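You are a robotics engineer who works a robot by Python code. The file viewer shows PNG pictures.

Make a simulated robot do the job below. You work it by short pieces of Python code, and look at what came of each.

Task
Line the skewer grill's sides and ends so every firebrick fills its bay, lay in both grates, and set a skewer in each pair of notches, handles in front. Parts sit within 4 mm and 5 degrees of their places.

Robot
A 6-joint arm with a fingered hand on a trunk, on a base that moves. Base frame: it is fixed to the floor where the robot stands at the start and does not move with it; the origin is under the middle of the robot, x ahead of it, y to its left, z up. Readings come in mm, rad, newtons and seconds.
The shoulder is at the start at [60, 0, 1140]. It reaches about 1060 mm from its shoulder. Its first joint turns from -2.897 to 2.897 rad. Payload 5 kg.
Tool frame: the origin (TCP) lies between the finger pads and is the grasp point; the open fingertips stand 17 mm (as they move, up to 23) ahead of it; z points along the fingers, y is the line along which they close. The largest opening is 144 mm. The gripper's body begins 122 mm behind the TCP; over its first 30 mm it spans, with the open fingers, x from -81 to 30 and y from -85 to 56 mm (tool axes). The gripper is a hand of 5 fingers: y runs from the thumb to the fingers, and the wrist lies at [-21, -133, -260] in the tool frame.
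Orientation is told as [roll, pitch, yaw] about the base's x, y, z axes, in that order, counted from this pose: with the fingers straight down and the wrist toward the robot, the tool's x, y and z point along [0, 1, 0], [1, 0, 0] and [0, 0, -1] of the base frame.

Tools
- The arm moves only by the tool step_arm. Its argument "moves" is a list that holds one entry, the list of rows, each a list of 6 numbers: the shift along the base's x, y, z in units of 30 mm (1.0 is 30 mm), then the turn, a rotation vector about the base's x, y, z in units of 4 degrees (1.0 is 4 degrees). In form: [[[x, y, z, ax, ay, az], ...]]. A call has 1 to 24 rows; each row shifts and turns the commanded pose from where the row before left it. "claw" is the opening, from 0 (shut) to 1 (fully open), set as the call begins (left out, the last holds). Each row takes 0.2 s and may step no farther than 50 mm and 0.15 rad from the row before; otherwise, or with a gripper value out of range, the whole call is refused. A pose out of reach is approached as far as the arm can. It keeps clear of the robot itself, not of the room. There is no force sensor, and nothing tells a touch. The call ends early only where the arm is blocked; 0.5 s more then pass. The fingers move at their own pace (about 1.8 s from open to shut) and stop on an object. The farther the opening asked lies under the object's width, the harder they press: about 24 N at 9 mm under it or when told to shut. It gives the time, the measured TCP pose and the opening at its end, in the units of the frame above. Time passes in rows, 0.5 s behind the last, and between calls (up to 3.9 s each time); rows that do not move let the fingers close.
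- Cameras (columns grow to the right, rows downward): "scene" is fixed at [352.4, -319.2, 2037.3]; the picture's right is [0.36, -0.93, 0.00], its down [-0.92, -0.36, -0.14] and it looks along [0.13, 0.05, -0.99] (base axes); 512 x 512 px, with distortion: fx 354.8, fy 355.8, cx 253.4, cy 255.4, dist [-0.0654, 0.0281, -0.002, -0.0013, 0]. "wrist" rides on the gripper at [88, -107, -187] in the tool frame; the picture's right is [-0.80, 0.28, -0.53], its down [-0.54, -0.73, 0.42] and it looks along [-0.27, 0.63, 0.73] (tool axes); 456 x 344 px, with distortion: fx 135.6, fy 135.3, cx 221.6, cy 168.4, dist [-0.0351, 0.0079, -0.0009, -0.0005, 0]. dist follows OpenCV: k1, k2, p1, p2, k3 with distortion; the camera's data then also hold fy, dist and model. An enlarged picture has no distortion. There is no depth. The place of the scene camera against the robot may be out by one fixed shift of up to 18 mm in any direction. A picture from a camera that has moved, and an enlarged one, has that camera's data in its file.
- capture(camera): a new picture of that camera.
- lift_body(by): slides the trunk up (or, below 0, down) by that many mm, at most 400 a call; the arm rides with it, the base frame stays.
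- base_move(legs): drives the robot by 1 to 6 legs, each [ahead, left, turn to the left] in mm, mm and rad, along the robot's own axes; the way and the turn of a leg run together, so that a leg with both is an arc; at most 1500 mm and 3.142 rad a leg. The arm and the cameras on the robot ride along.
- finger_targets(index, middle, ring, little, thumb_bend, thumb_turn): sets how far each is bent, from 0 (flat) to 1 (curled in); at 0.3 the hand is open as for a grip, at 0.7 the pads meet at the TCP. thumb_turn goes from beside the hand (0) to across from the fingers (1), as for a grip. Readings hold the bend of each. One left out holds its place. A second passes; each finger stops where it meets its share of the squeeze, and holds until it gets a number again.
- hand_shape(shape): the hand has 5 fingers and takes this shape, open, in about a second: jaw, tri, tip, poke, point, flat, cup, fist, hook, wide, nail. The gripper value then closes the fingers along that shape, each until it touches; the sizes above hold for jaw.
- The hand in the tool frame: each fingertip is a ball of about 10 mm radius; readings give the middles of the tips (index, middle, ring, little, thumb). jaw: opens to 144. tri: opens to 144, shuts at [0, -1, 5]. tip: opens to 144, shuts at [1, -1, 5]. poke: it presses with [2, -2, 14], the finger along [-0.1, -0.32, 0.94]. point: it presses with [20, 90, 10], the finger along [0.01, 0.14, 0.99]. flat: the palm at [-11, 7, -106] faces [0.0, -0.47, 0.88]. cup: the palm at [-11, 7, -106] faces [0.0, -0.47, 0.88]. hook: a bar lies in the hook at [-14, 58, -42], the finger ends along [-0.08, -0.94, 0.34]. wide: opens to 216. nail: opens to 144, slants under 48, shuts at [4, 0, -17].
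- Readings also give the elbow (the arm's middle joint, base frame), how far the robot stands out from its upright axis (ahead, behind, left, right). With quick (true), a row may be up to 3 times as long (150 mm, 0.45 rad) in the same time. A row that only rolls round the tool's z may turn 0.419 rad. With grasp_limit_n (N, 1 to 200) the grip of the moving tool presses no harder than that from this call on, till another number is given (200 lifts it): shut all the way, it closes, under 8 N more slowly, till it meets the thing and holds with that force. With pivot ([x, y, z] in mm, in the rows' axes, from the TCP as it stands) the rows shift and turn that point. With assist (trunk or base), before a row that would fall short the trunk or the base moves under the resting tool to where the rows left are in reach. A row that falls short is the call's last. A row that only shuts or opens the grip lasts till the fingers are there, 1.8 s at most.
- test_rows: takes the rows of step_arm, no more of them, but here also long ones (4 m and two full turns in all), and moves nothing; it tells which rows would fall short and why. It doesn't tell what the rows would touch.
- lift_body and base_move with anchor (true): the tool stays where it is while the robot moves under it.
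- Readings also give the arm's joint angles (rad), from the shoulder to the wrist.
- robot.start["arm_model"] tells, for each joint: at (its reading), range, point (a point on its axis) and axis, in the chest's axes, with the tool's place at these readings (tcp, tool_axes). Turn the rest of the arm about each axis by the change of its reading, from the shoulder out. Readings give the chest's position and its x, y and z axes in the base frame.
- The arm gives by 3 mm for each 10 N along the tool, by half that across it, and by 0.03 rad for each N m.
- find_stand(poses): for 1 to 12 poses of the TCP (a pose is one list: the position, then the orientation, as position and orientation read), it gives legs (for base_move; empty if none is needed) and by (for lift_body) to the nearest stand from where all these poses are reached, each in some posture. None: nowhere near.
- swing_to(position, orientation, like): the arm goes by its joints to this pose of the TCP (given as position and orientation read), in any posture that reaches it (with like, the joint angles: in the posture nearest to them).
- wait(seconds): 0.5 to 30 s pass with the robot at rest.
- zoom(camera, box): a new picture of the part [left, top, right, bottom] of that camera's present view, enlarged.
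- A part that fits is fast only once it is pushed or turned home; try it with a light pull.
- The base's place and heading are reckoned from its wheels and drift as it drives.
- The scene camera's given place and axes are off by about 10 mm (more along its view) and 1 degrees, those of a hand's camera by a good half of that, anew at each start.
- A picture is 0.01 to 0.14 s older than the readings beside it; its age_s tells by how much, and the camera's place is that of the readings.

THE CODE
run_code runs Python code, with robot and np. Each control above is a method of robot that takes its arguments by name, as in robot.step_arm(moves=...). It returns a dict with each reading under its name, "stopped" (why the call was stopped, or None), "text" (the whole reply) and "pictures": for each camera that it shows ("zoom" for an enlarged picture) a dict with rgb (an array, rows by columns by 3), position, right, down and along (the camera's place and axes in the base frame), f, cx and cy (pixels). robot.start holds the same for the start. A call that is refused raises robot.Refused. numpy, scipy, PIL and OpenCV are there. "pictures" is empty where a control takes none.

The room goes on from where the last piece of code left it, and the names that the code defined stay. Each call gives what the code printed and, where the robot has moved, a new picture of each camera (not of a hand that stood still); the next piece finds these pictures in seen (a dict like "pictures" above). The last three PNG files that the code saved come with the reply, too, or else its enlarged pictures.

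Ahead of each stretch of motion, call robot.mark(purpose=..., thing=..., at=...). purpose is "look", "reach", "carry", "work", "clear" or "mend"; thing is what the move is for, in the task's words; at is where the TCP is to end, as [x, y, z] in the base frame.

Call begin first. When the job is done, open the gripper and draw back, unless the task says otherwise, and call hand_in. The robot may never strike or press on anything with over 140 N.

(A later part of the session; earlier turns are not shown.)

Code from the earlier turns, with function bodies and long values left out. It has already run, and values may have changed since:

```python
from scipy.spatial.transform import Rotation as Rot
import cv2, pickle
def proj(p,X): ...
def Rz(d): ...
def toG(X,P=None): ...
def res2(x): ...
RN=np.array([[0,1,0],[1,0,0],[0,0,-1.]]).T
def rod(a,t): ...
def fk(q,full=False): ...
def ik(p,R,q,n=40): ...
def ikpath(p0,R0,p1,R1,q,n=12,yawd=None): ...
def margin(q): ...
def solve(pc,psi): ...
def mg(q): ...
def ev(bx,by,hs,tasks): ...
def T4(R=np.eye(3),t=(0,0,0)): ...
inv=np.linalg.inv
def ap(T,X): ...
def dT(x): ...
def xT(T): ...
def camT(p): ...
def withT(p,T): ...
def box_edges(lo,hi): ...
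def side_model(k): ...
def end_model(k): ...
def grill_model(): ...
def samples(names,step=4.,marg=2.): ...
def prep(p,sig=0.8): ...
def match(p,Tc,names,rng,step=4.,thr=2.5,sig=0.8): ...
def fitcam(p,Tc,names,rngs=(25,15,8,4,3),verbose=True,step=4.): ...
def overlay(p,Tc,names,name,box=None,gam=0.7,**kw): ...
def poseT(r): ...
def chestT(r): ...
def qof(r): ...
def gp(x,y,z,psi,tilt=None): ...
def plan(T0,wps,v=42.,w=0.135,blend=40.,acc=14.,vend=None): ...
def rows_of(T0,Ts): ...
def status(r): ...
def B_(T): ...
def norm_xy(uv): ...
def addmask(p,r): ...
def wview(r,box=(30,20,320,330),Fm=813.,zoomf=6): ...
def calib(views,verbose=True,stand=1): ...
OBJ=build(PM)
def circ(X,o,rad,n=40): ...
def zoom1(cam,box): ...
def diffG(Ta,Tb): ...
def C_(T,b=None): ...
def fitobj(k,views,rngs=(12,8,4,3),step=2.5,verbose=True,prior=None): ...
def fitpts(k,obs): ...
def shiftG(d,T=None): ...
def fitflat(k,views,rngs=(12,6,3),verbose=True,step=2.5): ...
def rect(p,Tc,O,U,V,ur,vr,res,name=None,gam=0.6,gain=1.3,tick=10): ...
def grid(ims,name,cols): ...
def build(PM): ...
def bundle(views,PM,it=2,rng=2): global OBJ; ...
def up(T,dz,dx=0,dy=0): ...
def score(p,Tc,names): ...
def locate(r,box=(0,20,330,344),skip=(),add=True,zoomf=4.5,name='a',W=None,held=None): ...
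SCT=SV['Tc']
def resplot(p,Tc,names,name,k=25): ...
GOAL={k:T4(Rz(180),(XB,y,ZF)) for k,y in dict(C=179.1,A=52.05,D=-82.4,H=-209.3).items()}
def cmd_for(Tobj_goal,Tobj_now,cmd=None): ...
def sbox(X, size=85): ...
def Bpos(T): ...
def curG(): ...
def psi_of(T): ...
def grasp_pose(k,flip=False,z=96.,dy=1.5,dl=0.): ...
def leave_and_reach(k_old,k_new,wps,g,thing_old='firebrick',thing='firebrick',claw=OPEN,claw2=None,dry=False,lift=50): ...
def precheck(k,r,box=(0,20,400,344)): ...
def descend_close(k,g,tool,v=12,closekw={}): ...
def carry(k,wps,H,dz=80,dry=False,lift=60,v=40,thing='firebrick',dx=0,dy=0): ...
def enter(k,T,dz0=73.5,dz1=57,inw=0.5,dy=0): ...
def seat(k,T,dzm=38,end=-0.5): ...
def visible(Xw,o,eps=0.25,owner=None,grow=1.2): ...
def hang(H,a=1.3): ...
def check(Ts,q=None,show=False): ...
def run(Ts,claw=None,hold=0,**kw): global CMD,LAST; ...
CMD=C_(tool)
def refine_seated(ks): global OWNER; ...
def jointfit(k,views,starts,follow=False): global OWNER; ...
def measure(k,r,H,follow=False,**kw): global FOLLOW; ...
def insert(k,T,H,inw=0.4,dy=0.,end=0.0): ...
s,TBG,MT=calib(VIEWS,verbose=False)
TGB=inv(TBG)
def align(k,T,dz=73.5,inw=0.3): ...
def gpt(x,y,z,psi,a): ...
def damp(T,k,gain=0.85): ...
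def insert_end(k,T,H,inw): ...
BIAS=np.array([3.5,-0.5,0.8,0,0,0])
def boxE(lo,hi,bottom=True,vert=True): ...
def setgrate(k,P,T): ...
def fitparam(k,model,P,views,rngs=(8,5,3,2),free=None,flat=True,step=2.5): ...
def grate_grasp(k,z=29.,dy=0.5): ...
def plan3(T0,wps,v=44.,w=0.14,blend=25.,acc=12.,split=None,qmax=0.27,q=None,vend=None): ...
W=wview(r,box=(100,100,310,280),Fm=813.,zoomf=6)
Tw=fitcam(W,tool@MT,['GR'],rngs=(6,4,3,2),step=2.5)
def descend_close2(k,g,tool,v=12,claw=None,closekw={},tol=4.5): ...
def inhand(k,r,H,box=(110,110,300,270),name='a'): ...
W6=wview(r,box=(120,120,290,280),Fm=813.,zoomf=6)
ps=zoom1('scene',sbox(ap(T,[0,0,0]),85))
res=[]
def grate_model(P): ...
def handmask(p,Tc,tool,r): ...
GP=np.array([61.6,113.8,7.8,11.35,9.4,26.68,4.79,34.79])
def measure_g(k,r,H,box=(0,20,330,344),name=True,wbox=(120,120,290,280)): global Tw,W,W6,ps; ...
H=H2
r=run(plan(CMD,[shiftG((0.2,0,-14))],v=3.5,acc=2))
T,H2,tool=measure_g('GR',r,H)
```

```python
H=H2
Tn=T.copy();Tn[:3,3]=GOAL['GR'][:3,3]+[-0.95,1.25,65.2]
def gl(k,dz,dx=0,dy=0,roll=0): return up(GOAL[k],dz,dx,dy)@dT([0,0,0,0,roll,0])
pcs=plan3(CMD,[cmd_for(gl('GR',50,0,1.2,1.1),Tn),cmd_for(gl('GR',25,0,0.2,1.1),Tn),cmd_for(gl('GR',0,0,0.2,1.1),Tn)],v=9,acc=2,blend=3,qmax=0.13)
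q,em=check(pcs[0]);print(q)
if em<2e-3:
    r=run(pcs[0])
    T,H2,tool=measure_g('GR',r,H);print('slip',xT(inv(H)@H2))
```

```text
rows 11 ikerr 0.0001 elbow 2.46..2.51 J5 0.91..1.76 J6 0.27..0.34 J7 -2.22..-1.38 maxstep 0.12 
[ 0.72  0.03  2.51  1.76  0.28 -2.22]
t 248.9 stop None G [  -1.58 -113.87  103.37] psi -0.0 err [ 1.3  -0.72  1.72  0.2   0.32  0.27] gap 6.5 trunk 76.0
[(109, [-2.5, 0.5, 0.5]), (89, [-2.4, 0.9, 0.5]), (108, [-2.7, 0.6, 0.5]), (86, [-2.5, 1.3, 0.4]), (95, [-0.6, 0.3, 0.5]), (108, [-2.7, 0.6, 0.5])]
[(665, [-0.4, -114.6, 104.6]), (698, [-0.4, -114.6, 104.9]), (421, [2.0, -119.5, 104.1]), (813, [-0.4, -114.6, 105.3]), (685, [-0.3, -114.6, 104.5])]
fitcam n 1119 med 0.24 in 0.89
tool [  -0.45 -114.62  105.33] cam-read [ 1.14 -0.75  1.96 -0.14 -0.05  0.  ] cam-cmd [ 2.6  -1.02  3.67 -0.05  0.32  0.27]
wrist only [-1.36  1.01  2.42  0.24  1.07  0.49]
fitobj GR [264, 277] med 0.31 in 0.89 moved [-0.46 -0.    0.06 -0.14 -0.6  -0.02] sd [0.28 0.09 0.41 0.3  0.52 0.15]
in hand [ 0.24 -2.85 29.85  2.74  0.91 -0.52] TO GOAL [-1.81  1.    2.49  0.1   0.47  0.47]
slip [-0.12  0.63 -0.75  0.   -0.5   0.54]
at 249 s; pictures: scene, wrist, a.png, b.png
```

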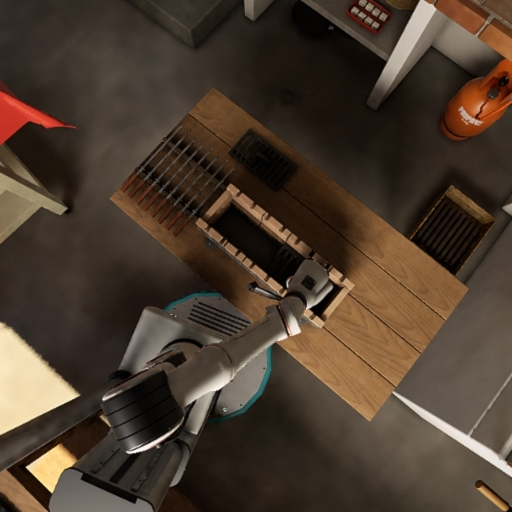

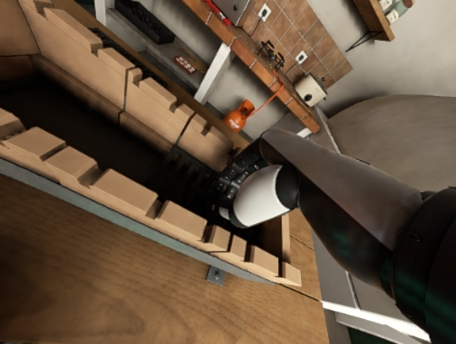

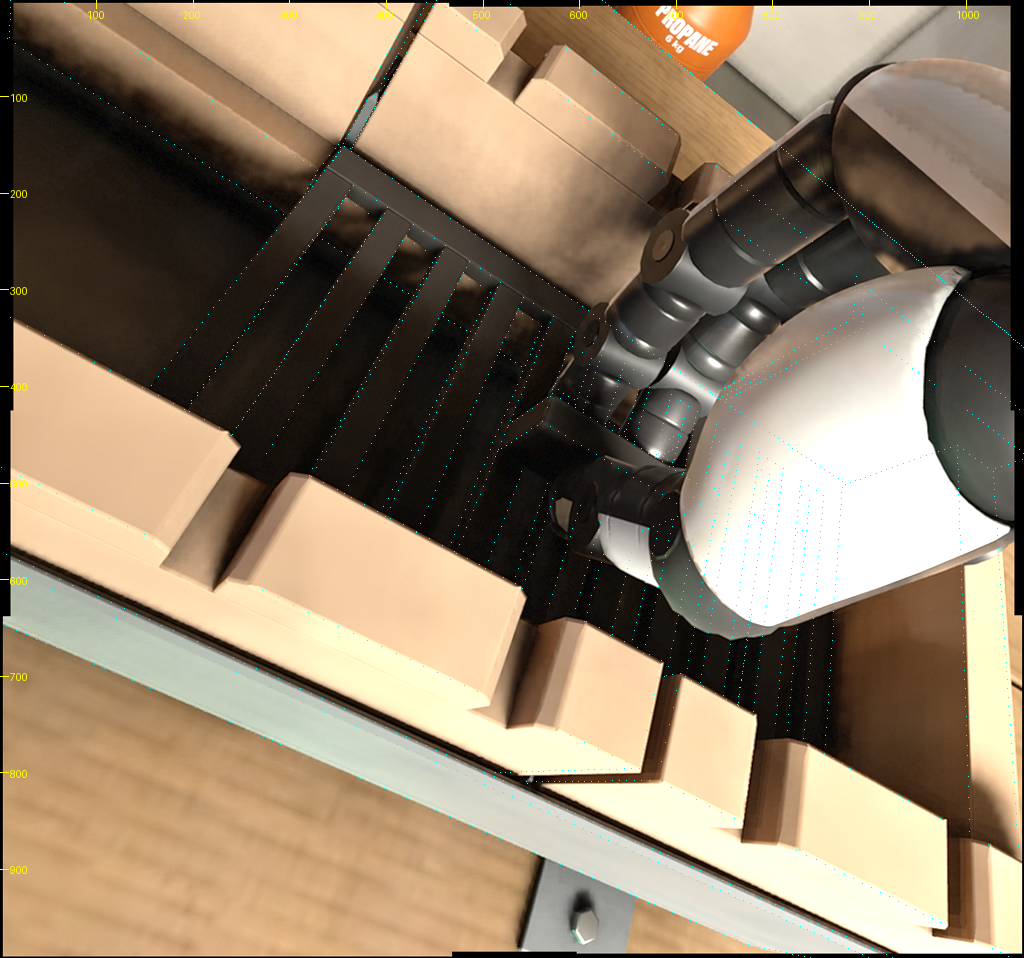

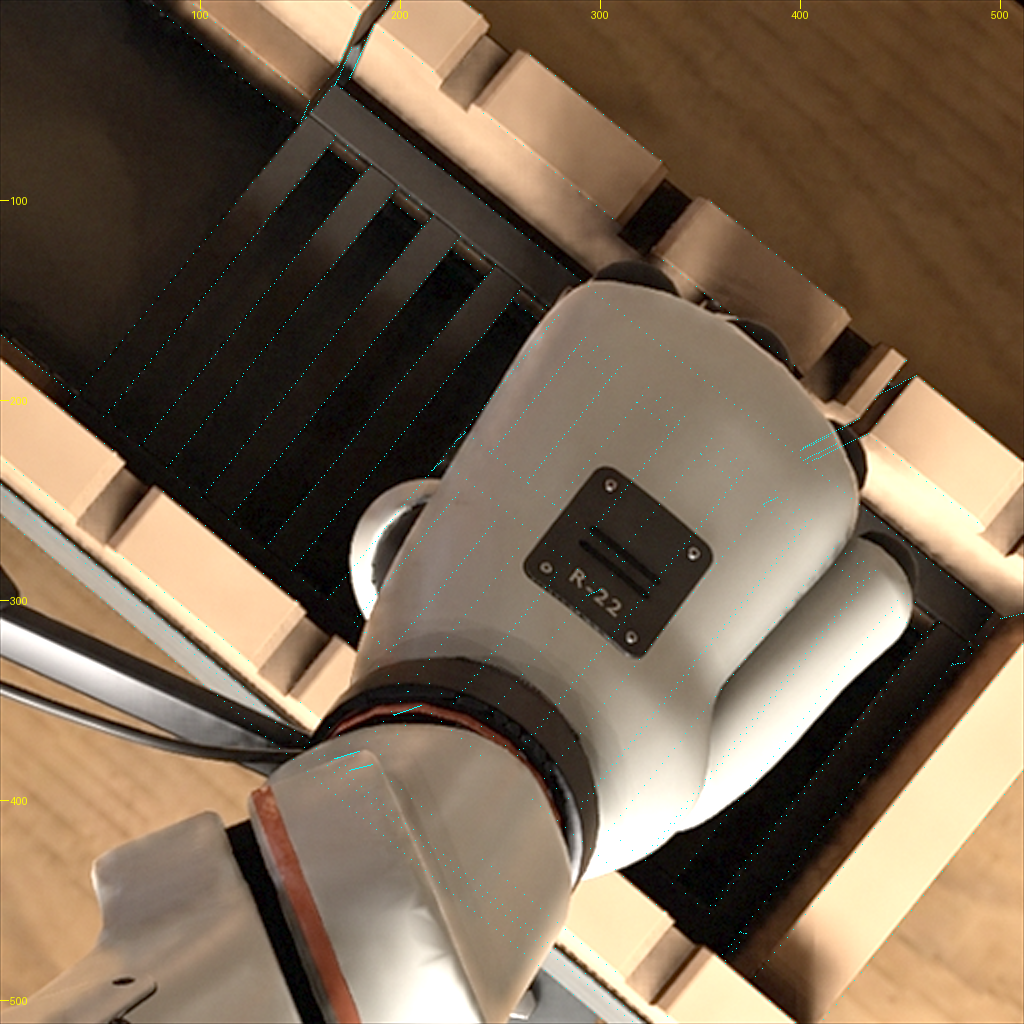

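```python
H=H2;tool0=tool.copy();T0_=T.copy()
r=run(plan(CMD,[shiftG((1.2,-0.8,-2.4))],v=2,acc=2))
T,H2,tool=measure_g('GR',r,H);print('slip',xT(inv(H)@H2),'tool moved',diffG(tool,tool0))
```

```text
t 249.5 stop None G [  -1.11 -114.66  102.87] psi 0.0 err [ 0.61 -0.48  3.61 -0.2   0.03  0.31] gap 6.4 trunk 76.0
[(99, [-2.4, 0.2, 0.6]), (74, [-2.3, 1.6, 0.4]), (98, [-2.5, 0.3, 0.6]), (75, [-2.2, 1.5, 0.4]), (77, [-0.4, -5.5, 0.6]), (98, [-2.5, 0.3, 0.6])]
[(674, [0.1, -115.1, 103.3]), (674, [0.1, -115.1, 103.3]), (408, [2.5, -120.0, 103.1]), (791, [0.0, -115.1, 104.2]), (501, [0.3, -115.6, 103.1])]
fitcam n 1078 med 0.23 in 0.9
tool [   0.   -115.14  104.22] cam-read [ 1.11 -0.48  1.35  0.01  0.02  0.03] cam-cmd [ 1.85 -0.73  4.96 -0.19 -0.02  0.34]
wrist only [-1.28  0.39  1.59 -0.17  0.42  0.61]
fitobj GR [254, 251] med 0.33 in 0.89 moved [-0.17  0.03  0.13 -0.06 -0.19  0.03] sd [0.28 0.08 0.4  0.32 0.48 0.14]
in hand [ 0.24 -3.1  29.5   2.84  0.73 -0.62] TO GOAL [-1.45  0.42  1.71 -0.23  0.24  0.63]
slip [-0.26  0.01  0.34 -0.19  0.1   0.09] tool moved [ 0.45 -0.52 -1.11 -0.14 -0.34  0.07]
at 249 s; pictures: scene, wrist, a.png, b.png
```

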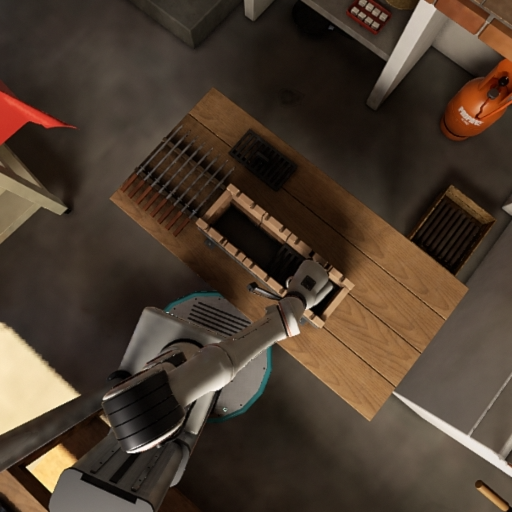

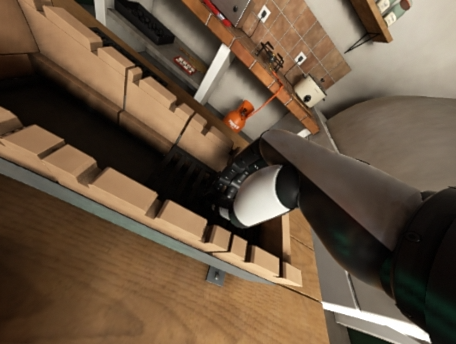

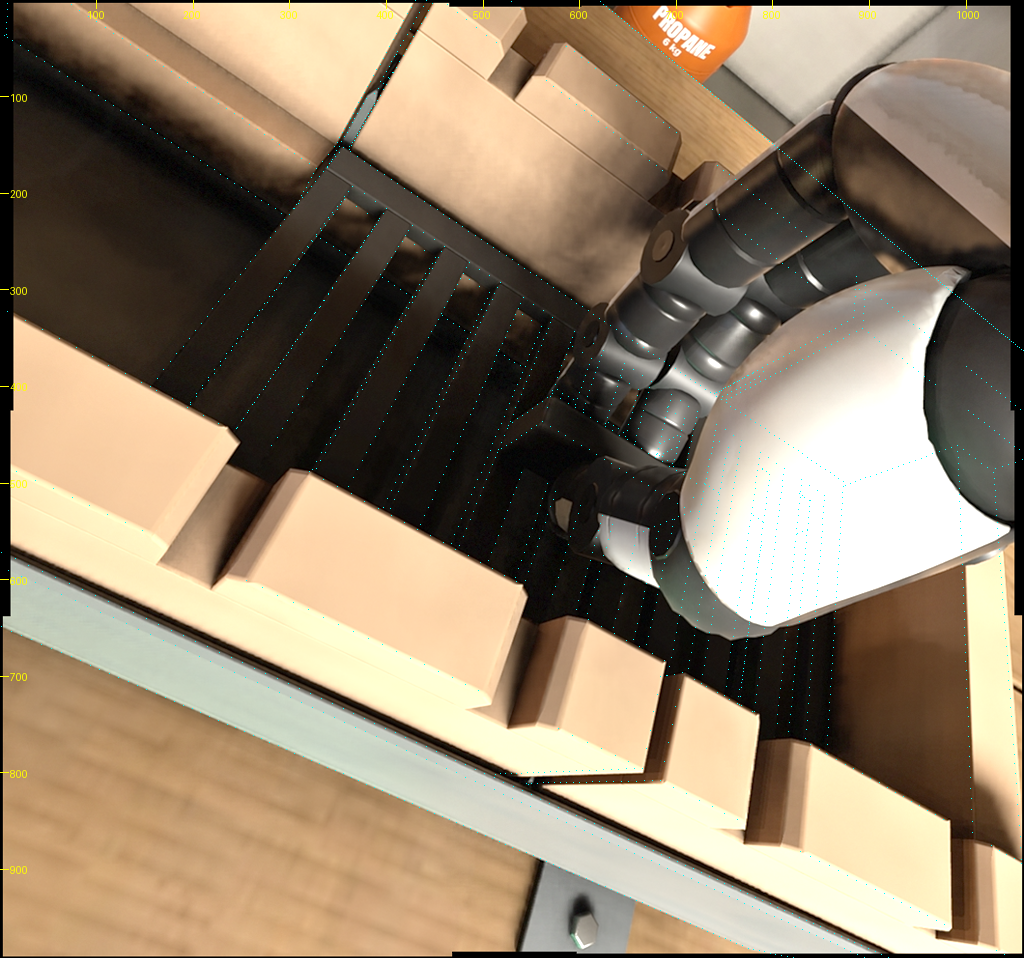

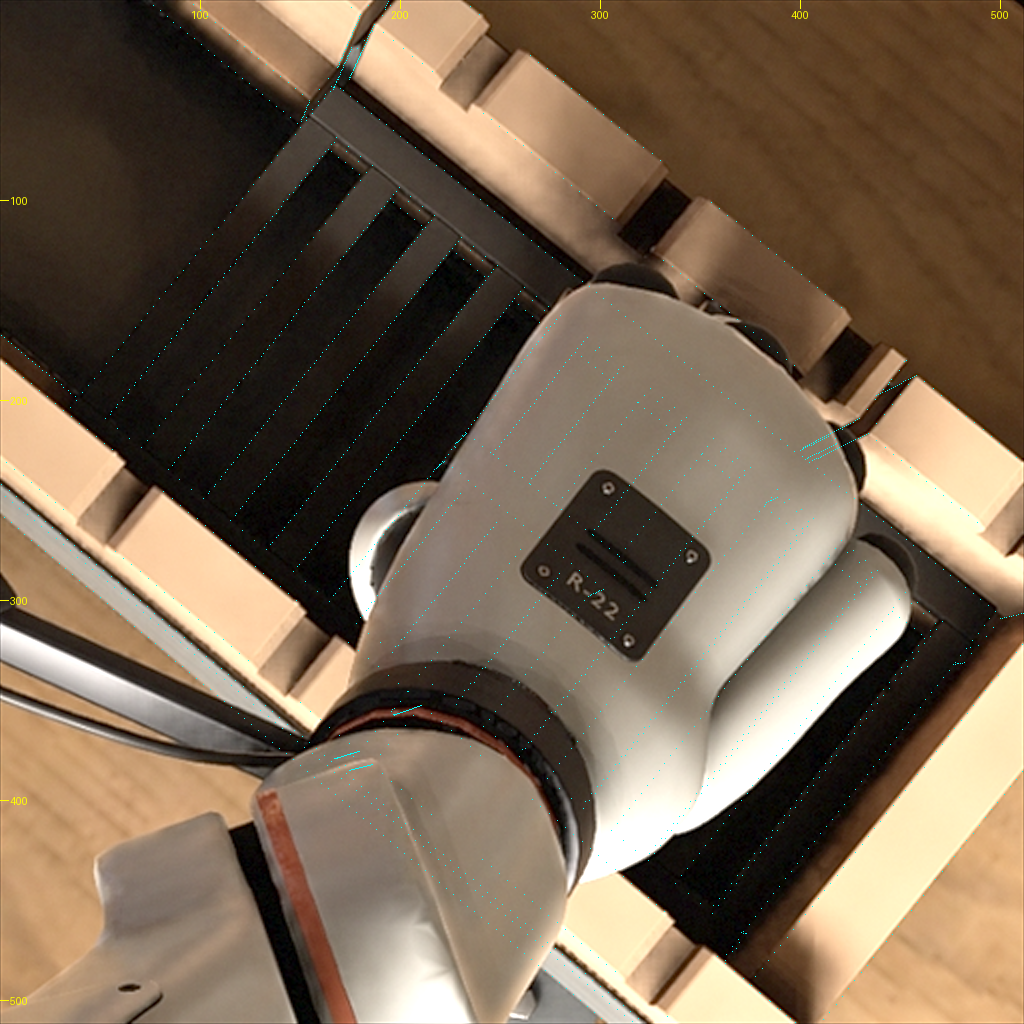

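```python
OBJ['GR']['T']=T4(Rz(0.55),(-1.5,-115.4,74.3));GOAL['GL'][2,3]=74.2;GOAL['GR'][2,3]=74.2
BIAS[:3]=[3.8,-0.8,1.2]
g=grate_grasp('GL',z=28.5,dy=0.5)
wps=[gp(90,20,215,0),gp(250,245,180,0.4),up(g,42)]
pcs=plan3(CMD,[shiftG((0,0,85))]+[C_(w) for w in wps],split=1,blend=22,qmax=0.2);qe,em=check(sum(pcs,[]));check(plan(pcs[-1][-1],[C_(g)],v=12),qe);print(list(map(len,pcs)))
print([(TGB@t)[:3,3].round(0).tolist() for t in pcs[0]])
if em<2e-3:
    robot.mark(purpose='clear',thing='grate',at=[round(float(v),1) for v in pcs[0][-1][:3,3]])
    r=run([shiftG((0,0,1.5)),shiftG((0,0,2.5))]+pcs[0],claw=0.135)
    robot.mark(purpose='reach',thing='grate',at=Bpos(g));r=run(pcs[1],claw=0.3)
    W=wview(r,box=(110,110,300,270),Fm=610.,zoomf=4.5);Tw=fitcam(W,TGB@poseT(r)@MT,['GL'],rngs=(10,6,4,3,2),step=2.5);tool=Tw@inv(MT)
    print(diffG(tool,g),diffG(tool,TGB@poseT(r)));overlay(W,Tw,list(OBJ),'a',gain=1.3)
    ps=zoom1('scene',sbox([0,-115,80],110));overlay(ps,SCT,list(OBJ),'b',gain=1.8)
```

```text
rows 25 ikerr 0.0001 elbow 1.50..2.51 J5 -0.82..1.76 J6 0.27..0.57 J7 -2.22..0.90 maxstep 0.19 
rows 4 ikerr 0.0000 elbow 1.50..1.50 J5 -0.93..-0.82 J6 0.38..0.44 J7 0.90..1.05 maxstep 0.04 
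[7, 18]
[[-2.0, -114.0, 107.0], [-2.0, -114.0, 119.0], [-2.0, -114.0, 132.0], [-2.0, -114.0, 146.0], [-2.0, -114.0, 161.0], [-1.0, -112.0, 175.0], [1.0, -110.0, 180.0]]
t 251.6 stop None G [   0.2  -112.06  179.57] psi -0.0 err [-1.66 -1.86 -0.08 -0.05  0.37  0.25] gap 21.7 trunk 76.0
t 256.1 stop None G [257.95 260.99  69.83] psi 0.4 err [ 1.69 -0.28  0.53  0.3   0.27 -0.06] gap 42.7 trunk 76.0
fitcam n 995 med 0.28 in 0.88
[-2.48 -0.79 43.34  0.36  0.46  0.01] [-0.37 -1.86  2.02  0.17  0.1   0.07]
at 256 s; pictures: scene, wrist, a.png, b.png
```

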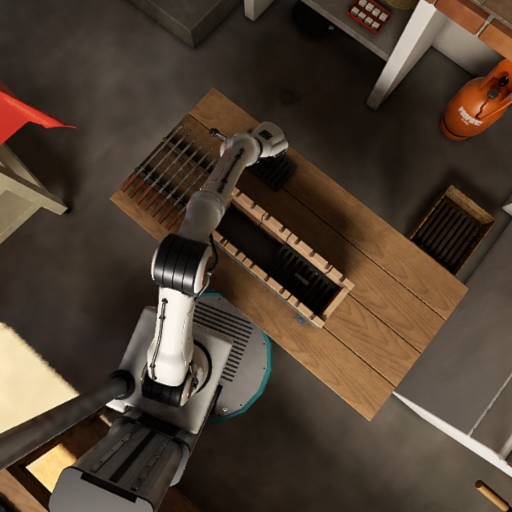

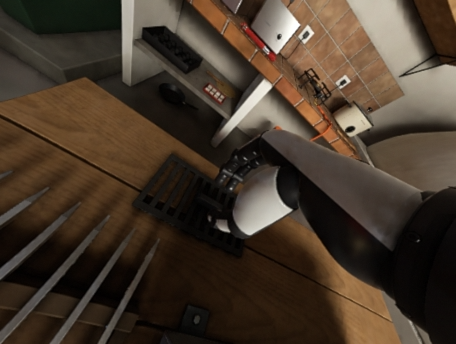

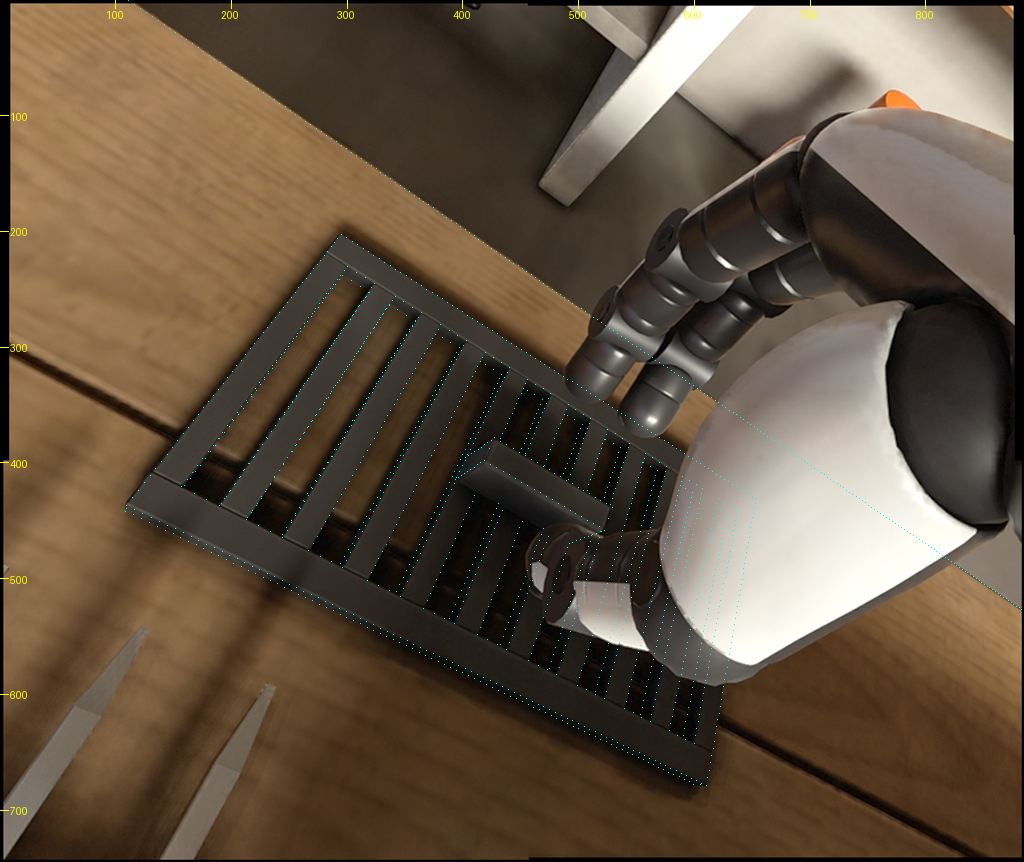

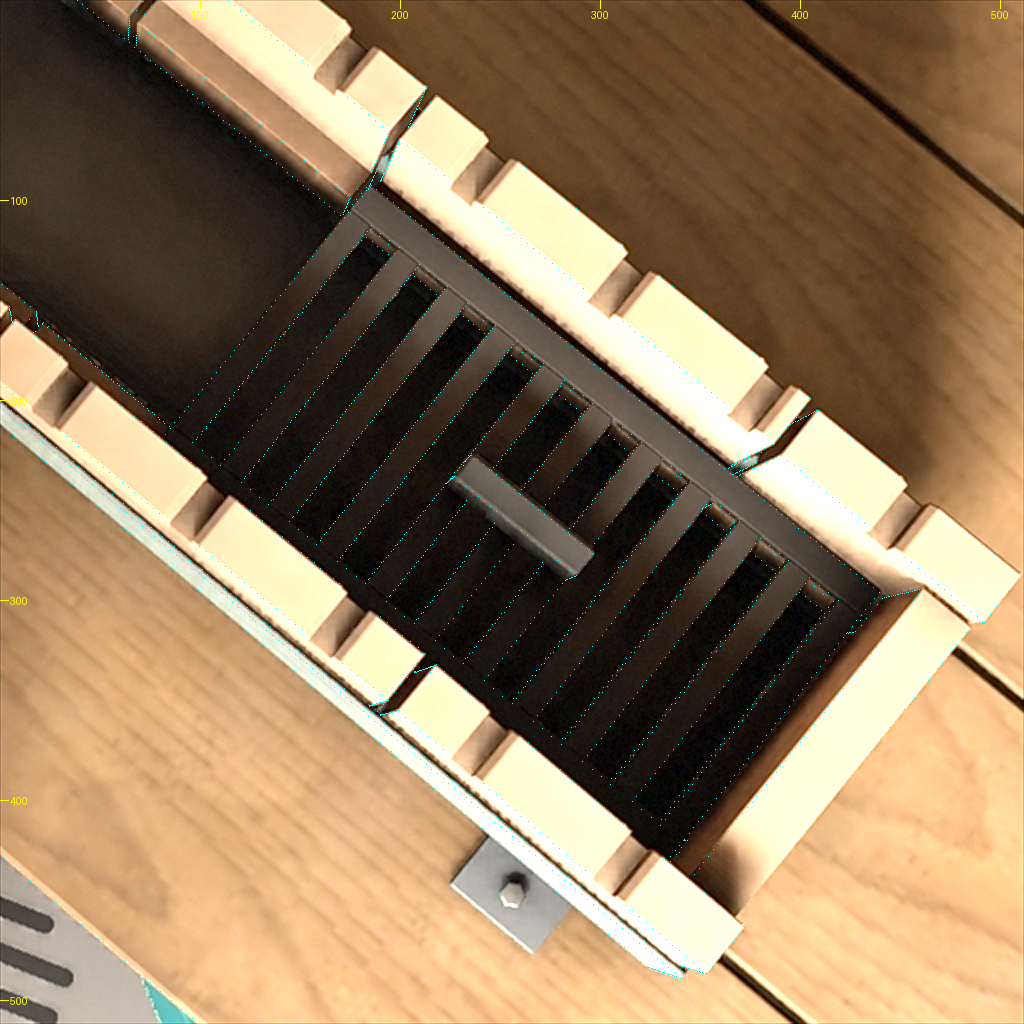

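```python
fitflat('GR',[(ps,SCT)],rngs=(3,2));fitflat('J',[(ps,SCT)],rngs=(3,2))
Wk=wview(r,box=(0,100,330,344),Fm=610.,zoomf=4.5);Tk=fitcam(Wk,Tw,['GL','table','grill'],rngs=(3,2));WK1=(Wk,Tk);print(diffG(Tk,Tw))
overlay(Wk,Tk,list(OBJ),'b',gain=2)
r,H=descend_close2('GL',g,tool,claw=0.24)
if H is not None:
    robot.mark(purpose='carry',thing='grate',at=Bpos(GOAL['GL']@inv(H)))
    carry('GL',[gp(256,257,200,0),gp(130,190,215,-1),up(GOAL['GL'],100,12,6)@inv(H)],H,dz=86,dry=True,lift=60,thing='grate',dy=-1)
```

```text
fitflat GR [1170] med 0.28 in 0.85 moved [ 0.32 -0.01  0.26] at [  -1.18 -115.4    74.3     0.      0.      0.81]
fitflat J [147] med 0.09 in 0.97 moved [-0.36  0.14 -0.3 ] at [  -0.86 -241.34   33.95   -0.     -0.    -90.3 ]
fitcam n 740 med 0.29 in 0.88
[ 0.14  1.2  -0.08 -0.24  0.03 -0.05]
t 257.5 stop None G [260.18 260.51  27.72] psi 0.5 err [ 1.68 -1.39  1.79  0.17  0.55  0.12] gap 33.4 trunk 76.0
fitcam n 735 med 0.34 in 0.83
at grasp [ 0.66  0.29  1.94 -0.18  0.27  0.02] read [ 0.12  0.6  -0.78 -0.38  0.12  0.11]
t 259.0 stop None G [260.43 260.38  27.82] psi 0.5 err [ 1.88 -1.59  1.89  0.13  0.44  0.12] gap 6.6 trunk 76.0
[[11.9, 12.6, 5.0], [-12.6, 12.6, 6.5], [0.1, -16.0, 4.3]]
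fitcam n 740 med 0.34 in 0.82
in hand [-0.08 -1.5  30.45 -0.17  0.22  0.04]
rows 16 ikerr 0.0000 elbow 1.47..2.43 J5 -0.96..-0.65 J6 0.39..0.63 J7 0.61..1.07 maxstep 0.15 
rows 9 ikerr 0.0000 elbow 2.43..2.49 J5 -1.61..-0.74 J6 0.23..0.39 J7 0.78..1.76 maxstep 0.15 
[16]
clearance (np.float64(11.2), 'E', 15)
not moved
at 259 s; pictures: scene, wrist, b.png, a.png
```

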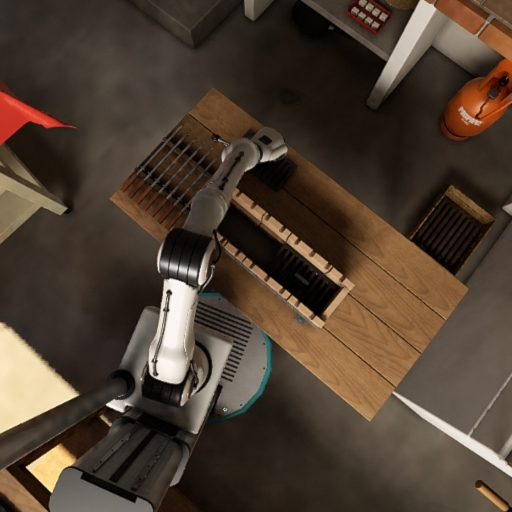

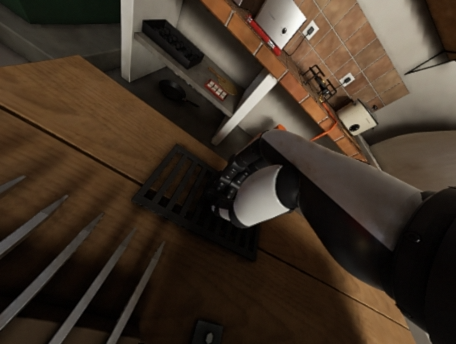

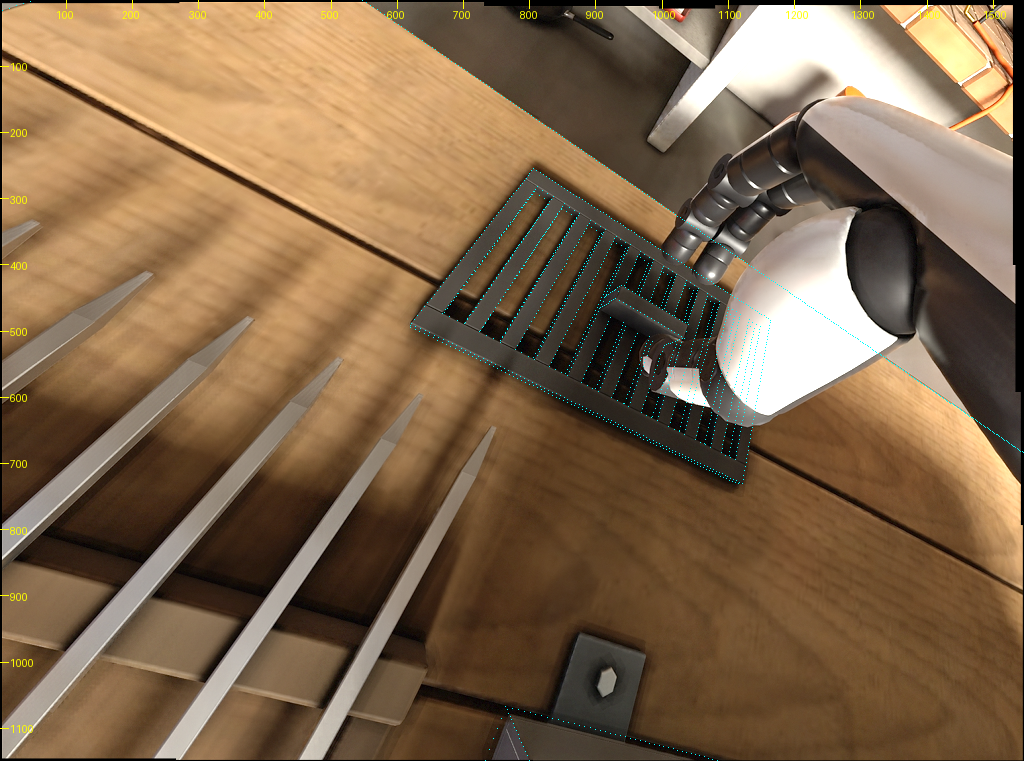

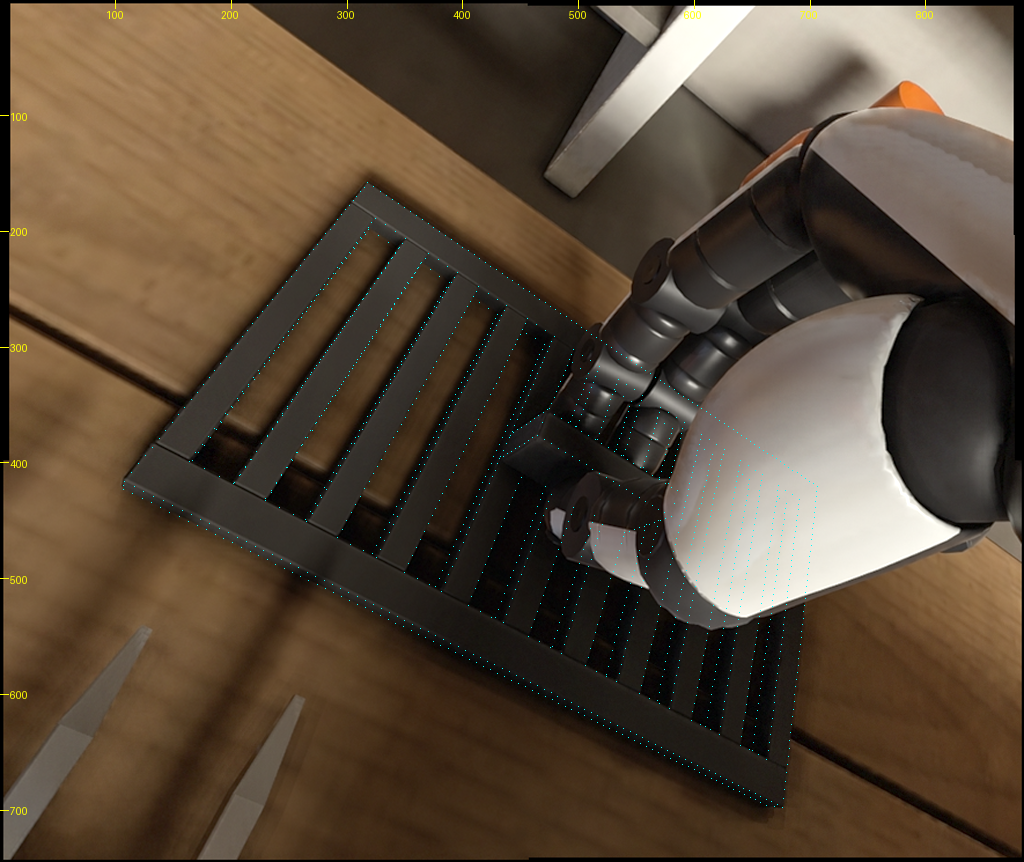

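```python
GOAL['GL'][0,3]=0.15;GOAL['GL'][1,3]=115.9
print(xT(OBJ['I']['T']))
Wk=wview(r,box=(0,100,330,344),Fm=610.,zoomf=4.5);Tk=fitcam(Wk,TGB@poseT(r)@MT,['GL','table','grill'],rngs=(8,5,3,2));WK2=(Wk,Tk)
r=carry('GL',[gp(256,257,200,0),gp(130,190,215,-1),up(GOAL['GL'],98,12,6)@inv(H)],H,dz=83,lift=60,v=32,thing='grate',dy=-1)
T,H2,tool=measure_g('GL',r,H)
```

```text
[  0.63 241.15  33.95  -0.    -0.   -90.19]
fitcam n 530 med 0.34 in 0.85
rows 18 ikerr 0.0000 elbow 1.47..2.44 J5 -0.96..-0.65 J6 0.38..0.64 J7 0.60..1.07 maxstep 0.12 
rows 9 ikerr 0.0000 elbow 2.44..2.49 J5 -1.61..-0.76 J6 0.23..0.38 J7 0.80..1.76 maxstep 0.15 
[18]
clearance (np.float64(8.2), 'E', 17)
t 263.7 stop None G [ -0.54 114.42 186.56] psi -0.1 err [ 0.96 -1.88  0.12 -0.02  0.26 -0.14] gap 5.0 trunk 76.0
[(316, [-2.8, 81.5, -1.6]), (324, [-3.0, 81.7, -1.8]), (324, [-3.0, 81.7, -1.8]), (300, [-2.7, 81.8, -1.7]), (309, [-2.8, 81.6, -1.7]), (332, [-3.1, 81.5, -1.8])]
[(967, [0.2, 113.5, 188.5]), (967, [0.2, 113.5, 188.5]), (479, [1.8, 111.0, 186.3]), (967, [0.2, 113.5, 188.5]), (967, [0.2, 113.5, 188.5])]
fitcam n 1438 med 0.29 in 0.85
tool [  0.18 113.46 188.47] cam-read [ 0.73 -0.96  1.91  0.06  0.09  0.04] cam-cmd [ 2.24 -2.43  2.02 -0.05  0.33 -0.1 ]
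wrist only [-2.39 -2.12 83.44  0.17  2.21 -1.73]
fitobj GL [877, 386] med 0.53 in 0.83 moved [-0.16 -0.02  0.01  0.27  0.3   0.04] sd [0.11 0.04 0.17 0.13 0.17 0.05]
in hand [ 0.44 -2.32 30.83  2.01  0.72  1.62] TO GOAL [-2.56 -2.14 83.46  0.45  2.51 -1.69]
at 264 s; pictures: scene, wrist, a.png, b.png
```

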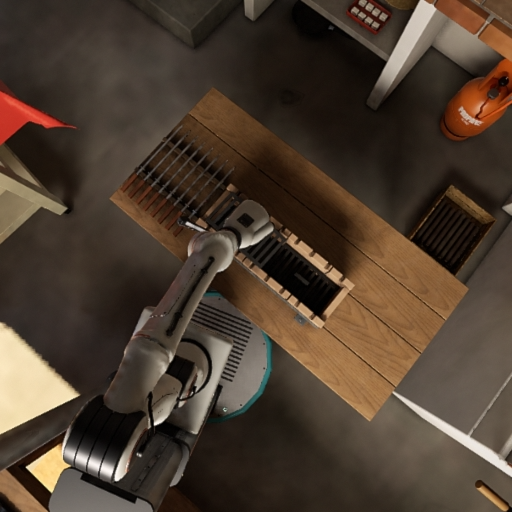

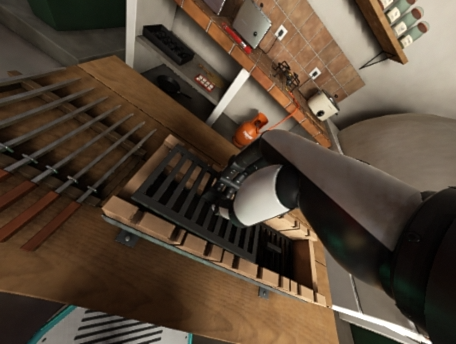

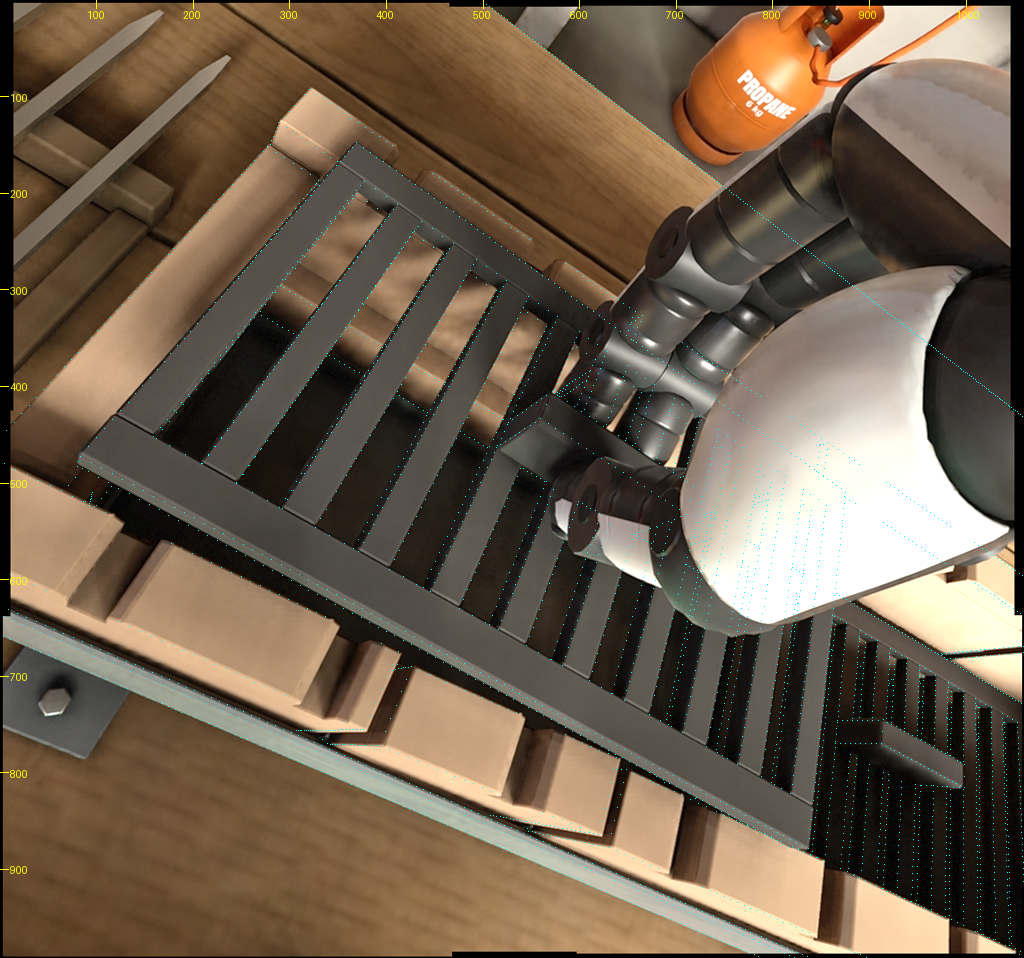

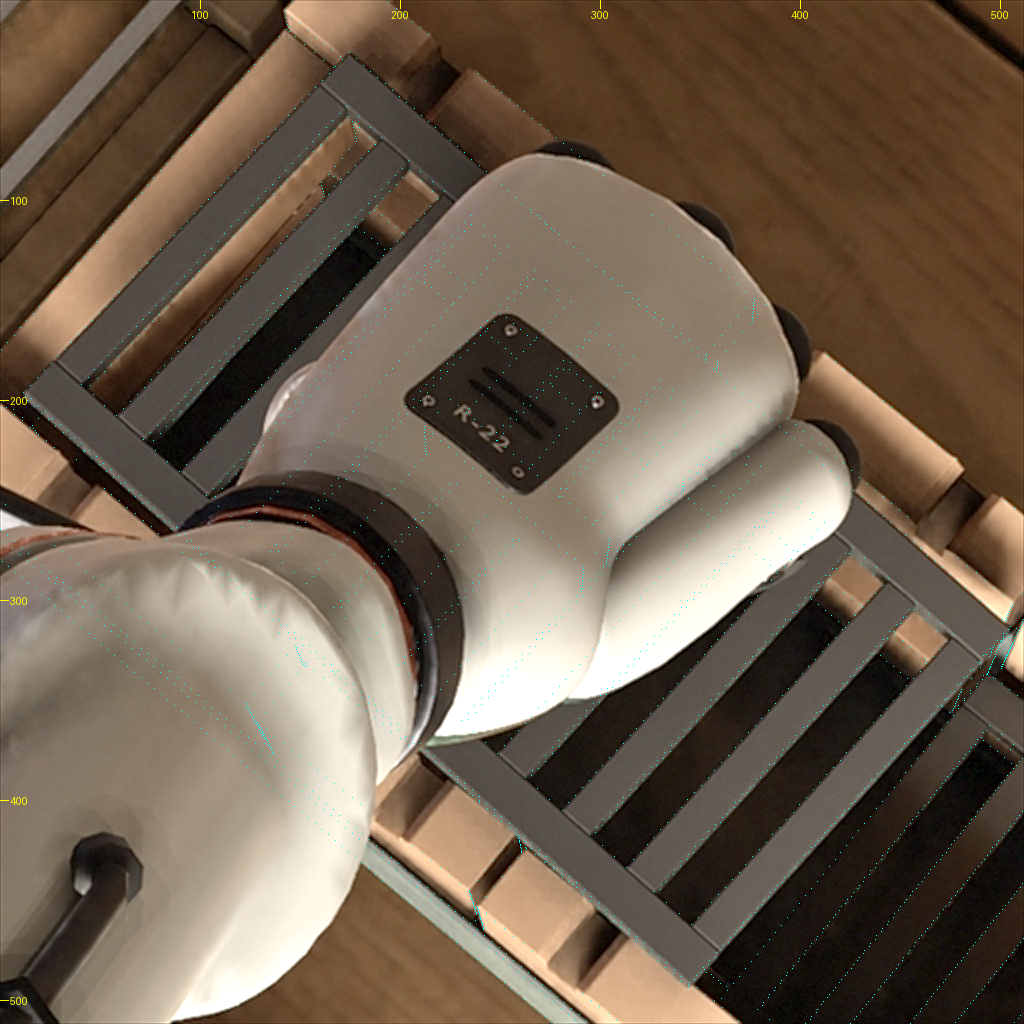

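```python
WK3=(W,Tw)
H=H2
Tn=T.copy();Tn[0,3]+=0.1
r=run(plan(CMD,[cmd_for(gl('GL',79,0,-1,1.3),damp(Tn,'GL',0.9))],v=3,w=0.015,acc=2))
T,H2,tool=measure_g('GL',r,H);print('slip',xT(inv(H)@H2))
```

```text
t 264.6 stop None G [  0.86 116.48 182.26] psi 1.9 err [ 1.12 -0.96  0.3   0.11  0.15  0.11] gap 5.2 trunk 76.0
[(329, [-1.1, 77.2, 0.3]), (329, [-1.1, 77.2, 0.3]), (329, [-1.1, 77.2, 0.3]), (329, [-1.1, 77.2, 0.3]), (337, [-0.7, 77.1, 0.3]), (261, [-2.8, 78.0, 0.3])]
[(931, [1.6, 115.5, 184.5]), (930, [1.6, 115.5, 184.5]), (435, [3.8, 115.1, 186.2]), (931, [1.6, 115.5, 184.5]), (931, [1.6, 115.5, 184.5])]
fitcam n 1401 med 0.31 in 0.85
tool [  1.64 115.5  184.54] cam-read [ 0.78 -0.98  2.28  0.01  0.1  -0.01] cam-cmd [ 2.15 -1.53  2.58  0.06  0.28  0.1 ]
wrist only [ 0.   -0.36 79.37  0.08  2.06  0.3 ]
fitobj GL [822, 379] med 0.39 in 0.82 moved [-0.04 -0.01  0.    0.07  0.09 -0.01] sd [0.09 0.04 0.15 0.12 0.16 0.05]
in hand [ 0.4  -1.94 30.94  2.91  0.77  1.53] TO GOAL [-0.04 -0.37 79.37  0.15  2.15  0.29]
slip [ 0.39 -0.02 -0.1   0.04  0.9   0.09]
at 265 s; pictures: scene, wrist, a.png, b.png
```

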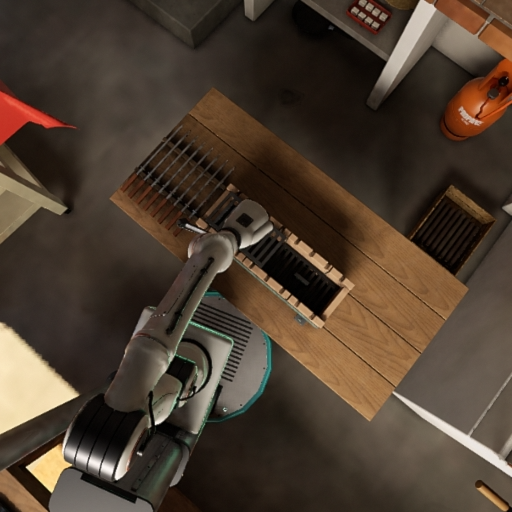

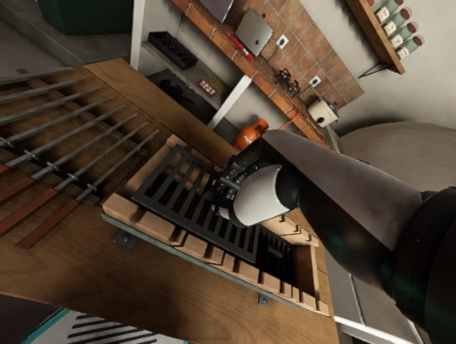

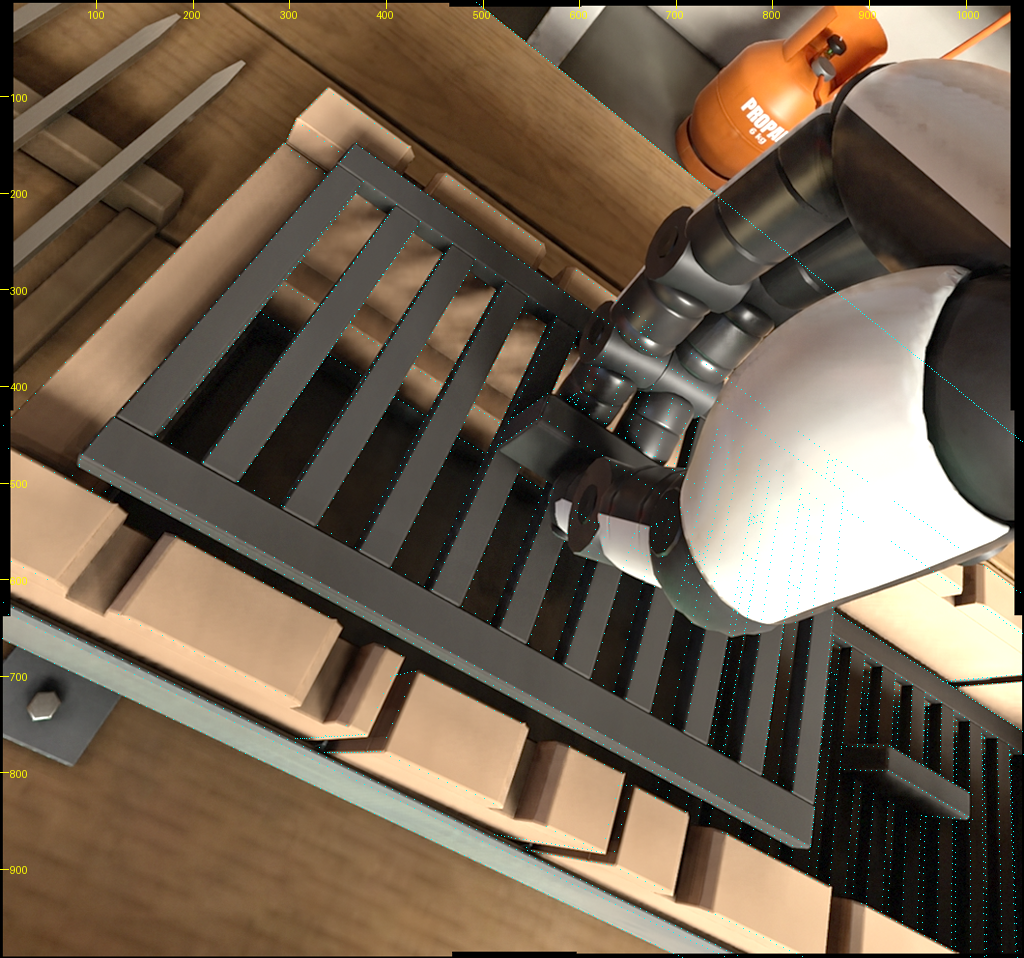

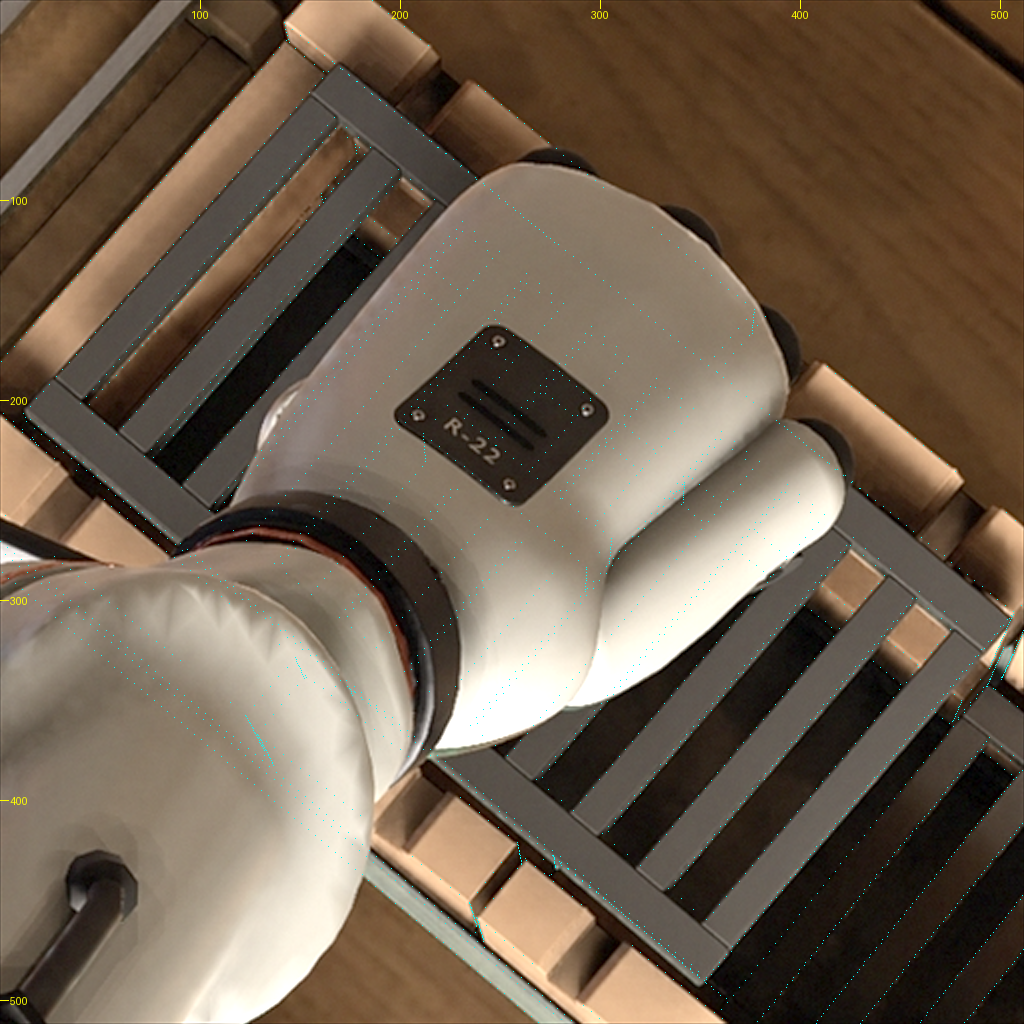

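```python
H=H2
r=run(plan(CMD,[shiftG((0.1,-0.8,-14))],v=3.5,acc=2))
T,H2,tool=measure_g('GL',r,H);print('slip',xT(inv(H)@H2))
```

```text
t 266.1 stop None G [  1.83 116.72 168.26] psi 1.7 err [ 2.27 -0.26  0.3   0.25  0.23 -0.  ] gap 5.2 trunk 76.0
[(301, [0.1, 63.3, 0.0]), (329, [-0.3, 63.3, -0.2]), (329, [-0.3, 63.3, -0.2]), (329, [-0.3, 63.3, -0.2]), (303, [1.5, 62.7, -0.2]), (329, [-0.3, 63.3, -0.2])]
[(916, [2.5, 115.3, 169.4]), (918, [2.5, 115.3, 169.4]), (350, [4.6, 112.4, 171.3]), (917, [2.5, 115.3, 169.4]), (918, [2.5, 115.3, 169.4])]
fitcam n 1432 med 0.36 in 0.85
tool [  2.47 115.26 169.35] cam-read [ 0.65 -1.46  1.09 -0.08  0.09  0.09] cam-cmd [ 2.88 -0.97  1.39  0.08  0.38  0.09]
wrist only [ 0.34 -0.52 64.42  0.11  1.27 -0.09]
fitobj GL [856, 431] med 0.46 in 0.81 moved [-0.03 -0.01  0.01  0.14  0.09  0.04] sd [0.11 0.04 0.19 0.17 0.19 0.05]
in hand [ 0.48 -2.35 30.7   2.02  0.84  1.87] TO GOAL [ 0.32 -0.53 64.43  0.25  1.36 -0.05]
slip [-0.42  0.07  0.22  0.09 -0.89 -0.33]
at 266 s; pictures: scene, wrist, a.png, b.png
```

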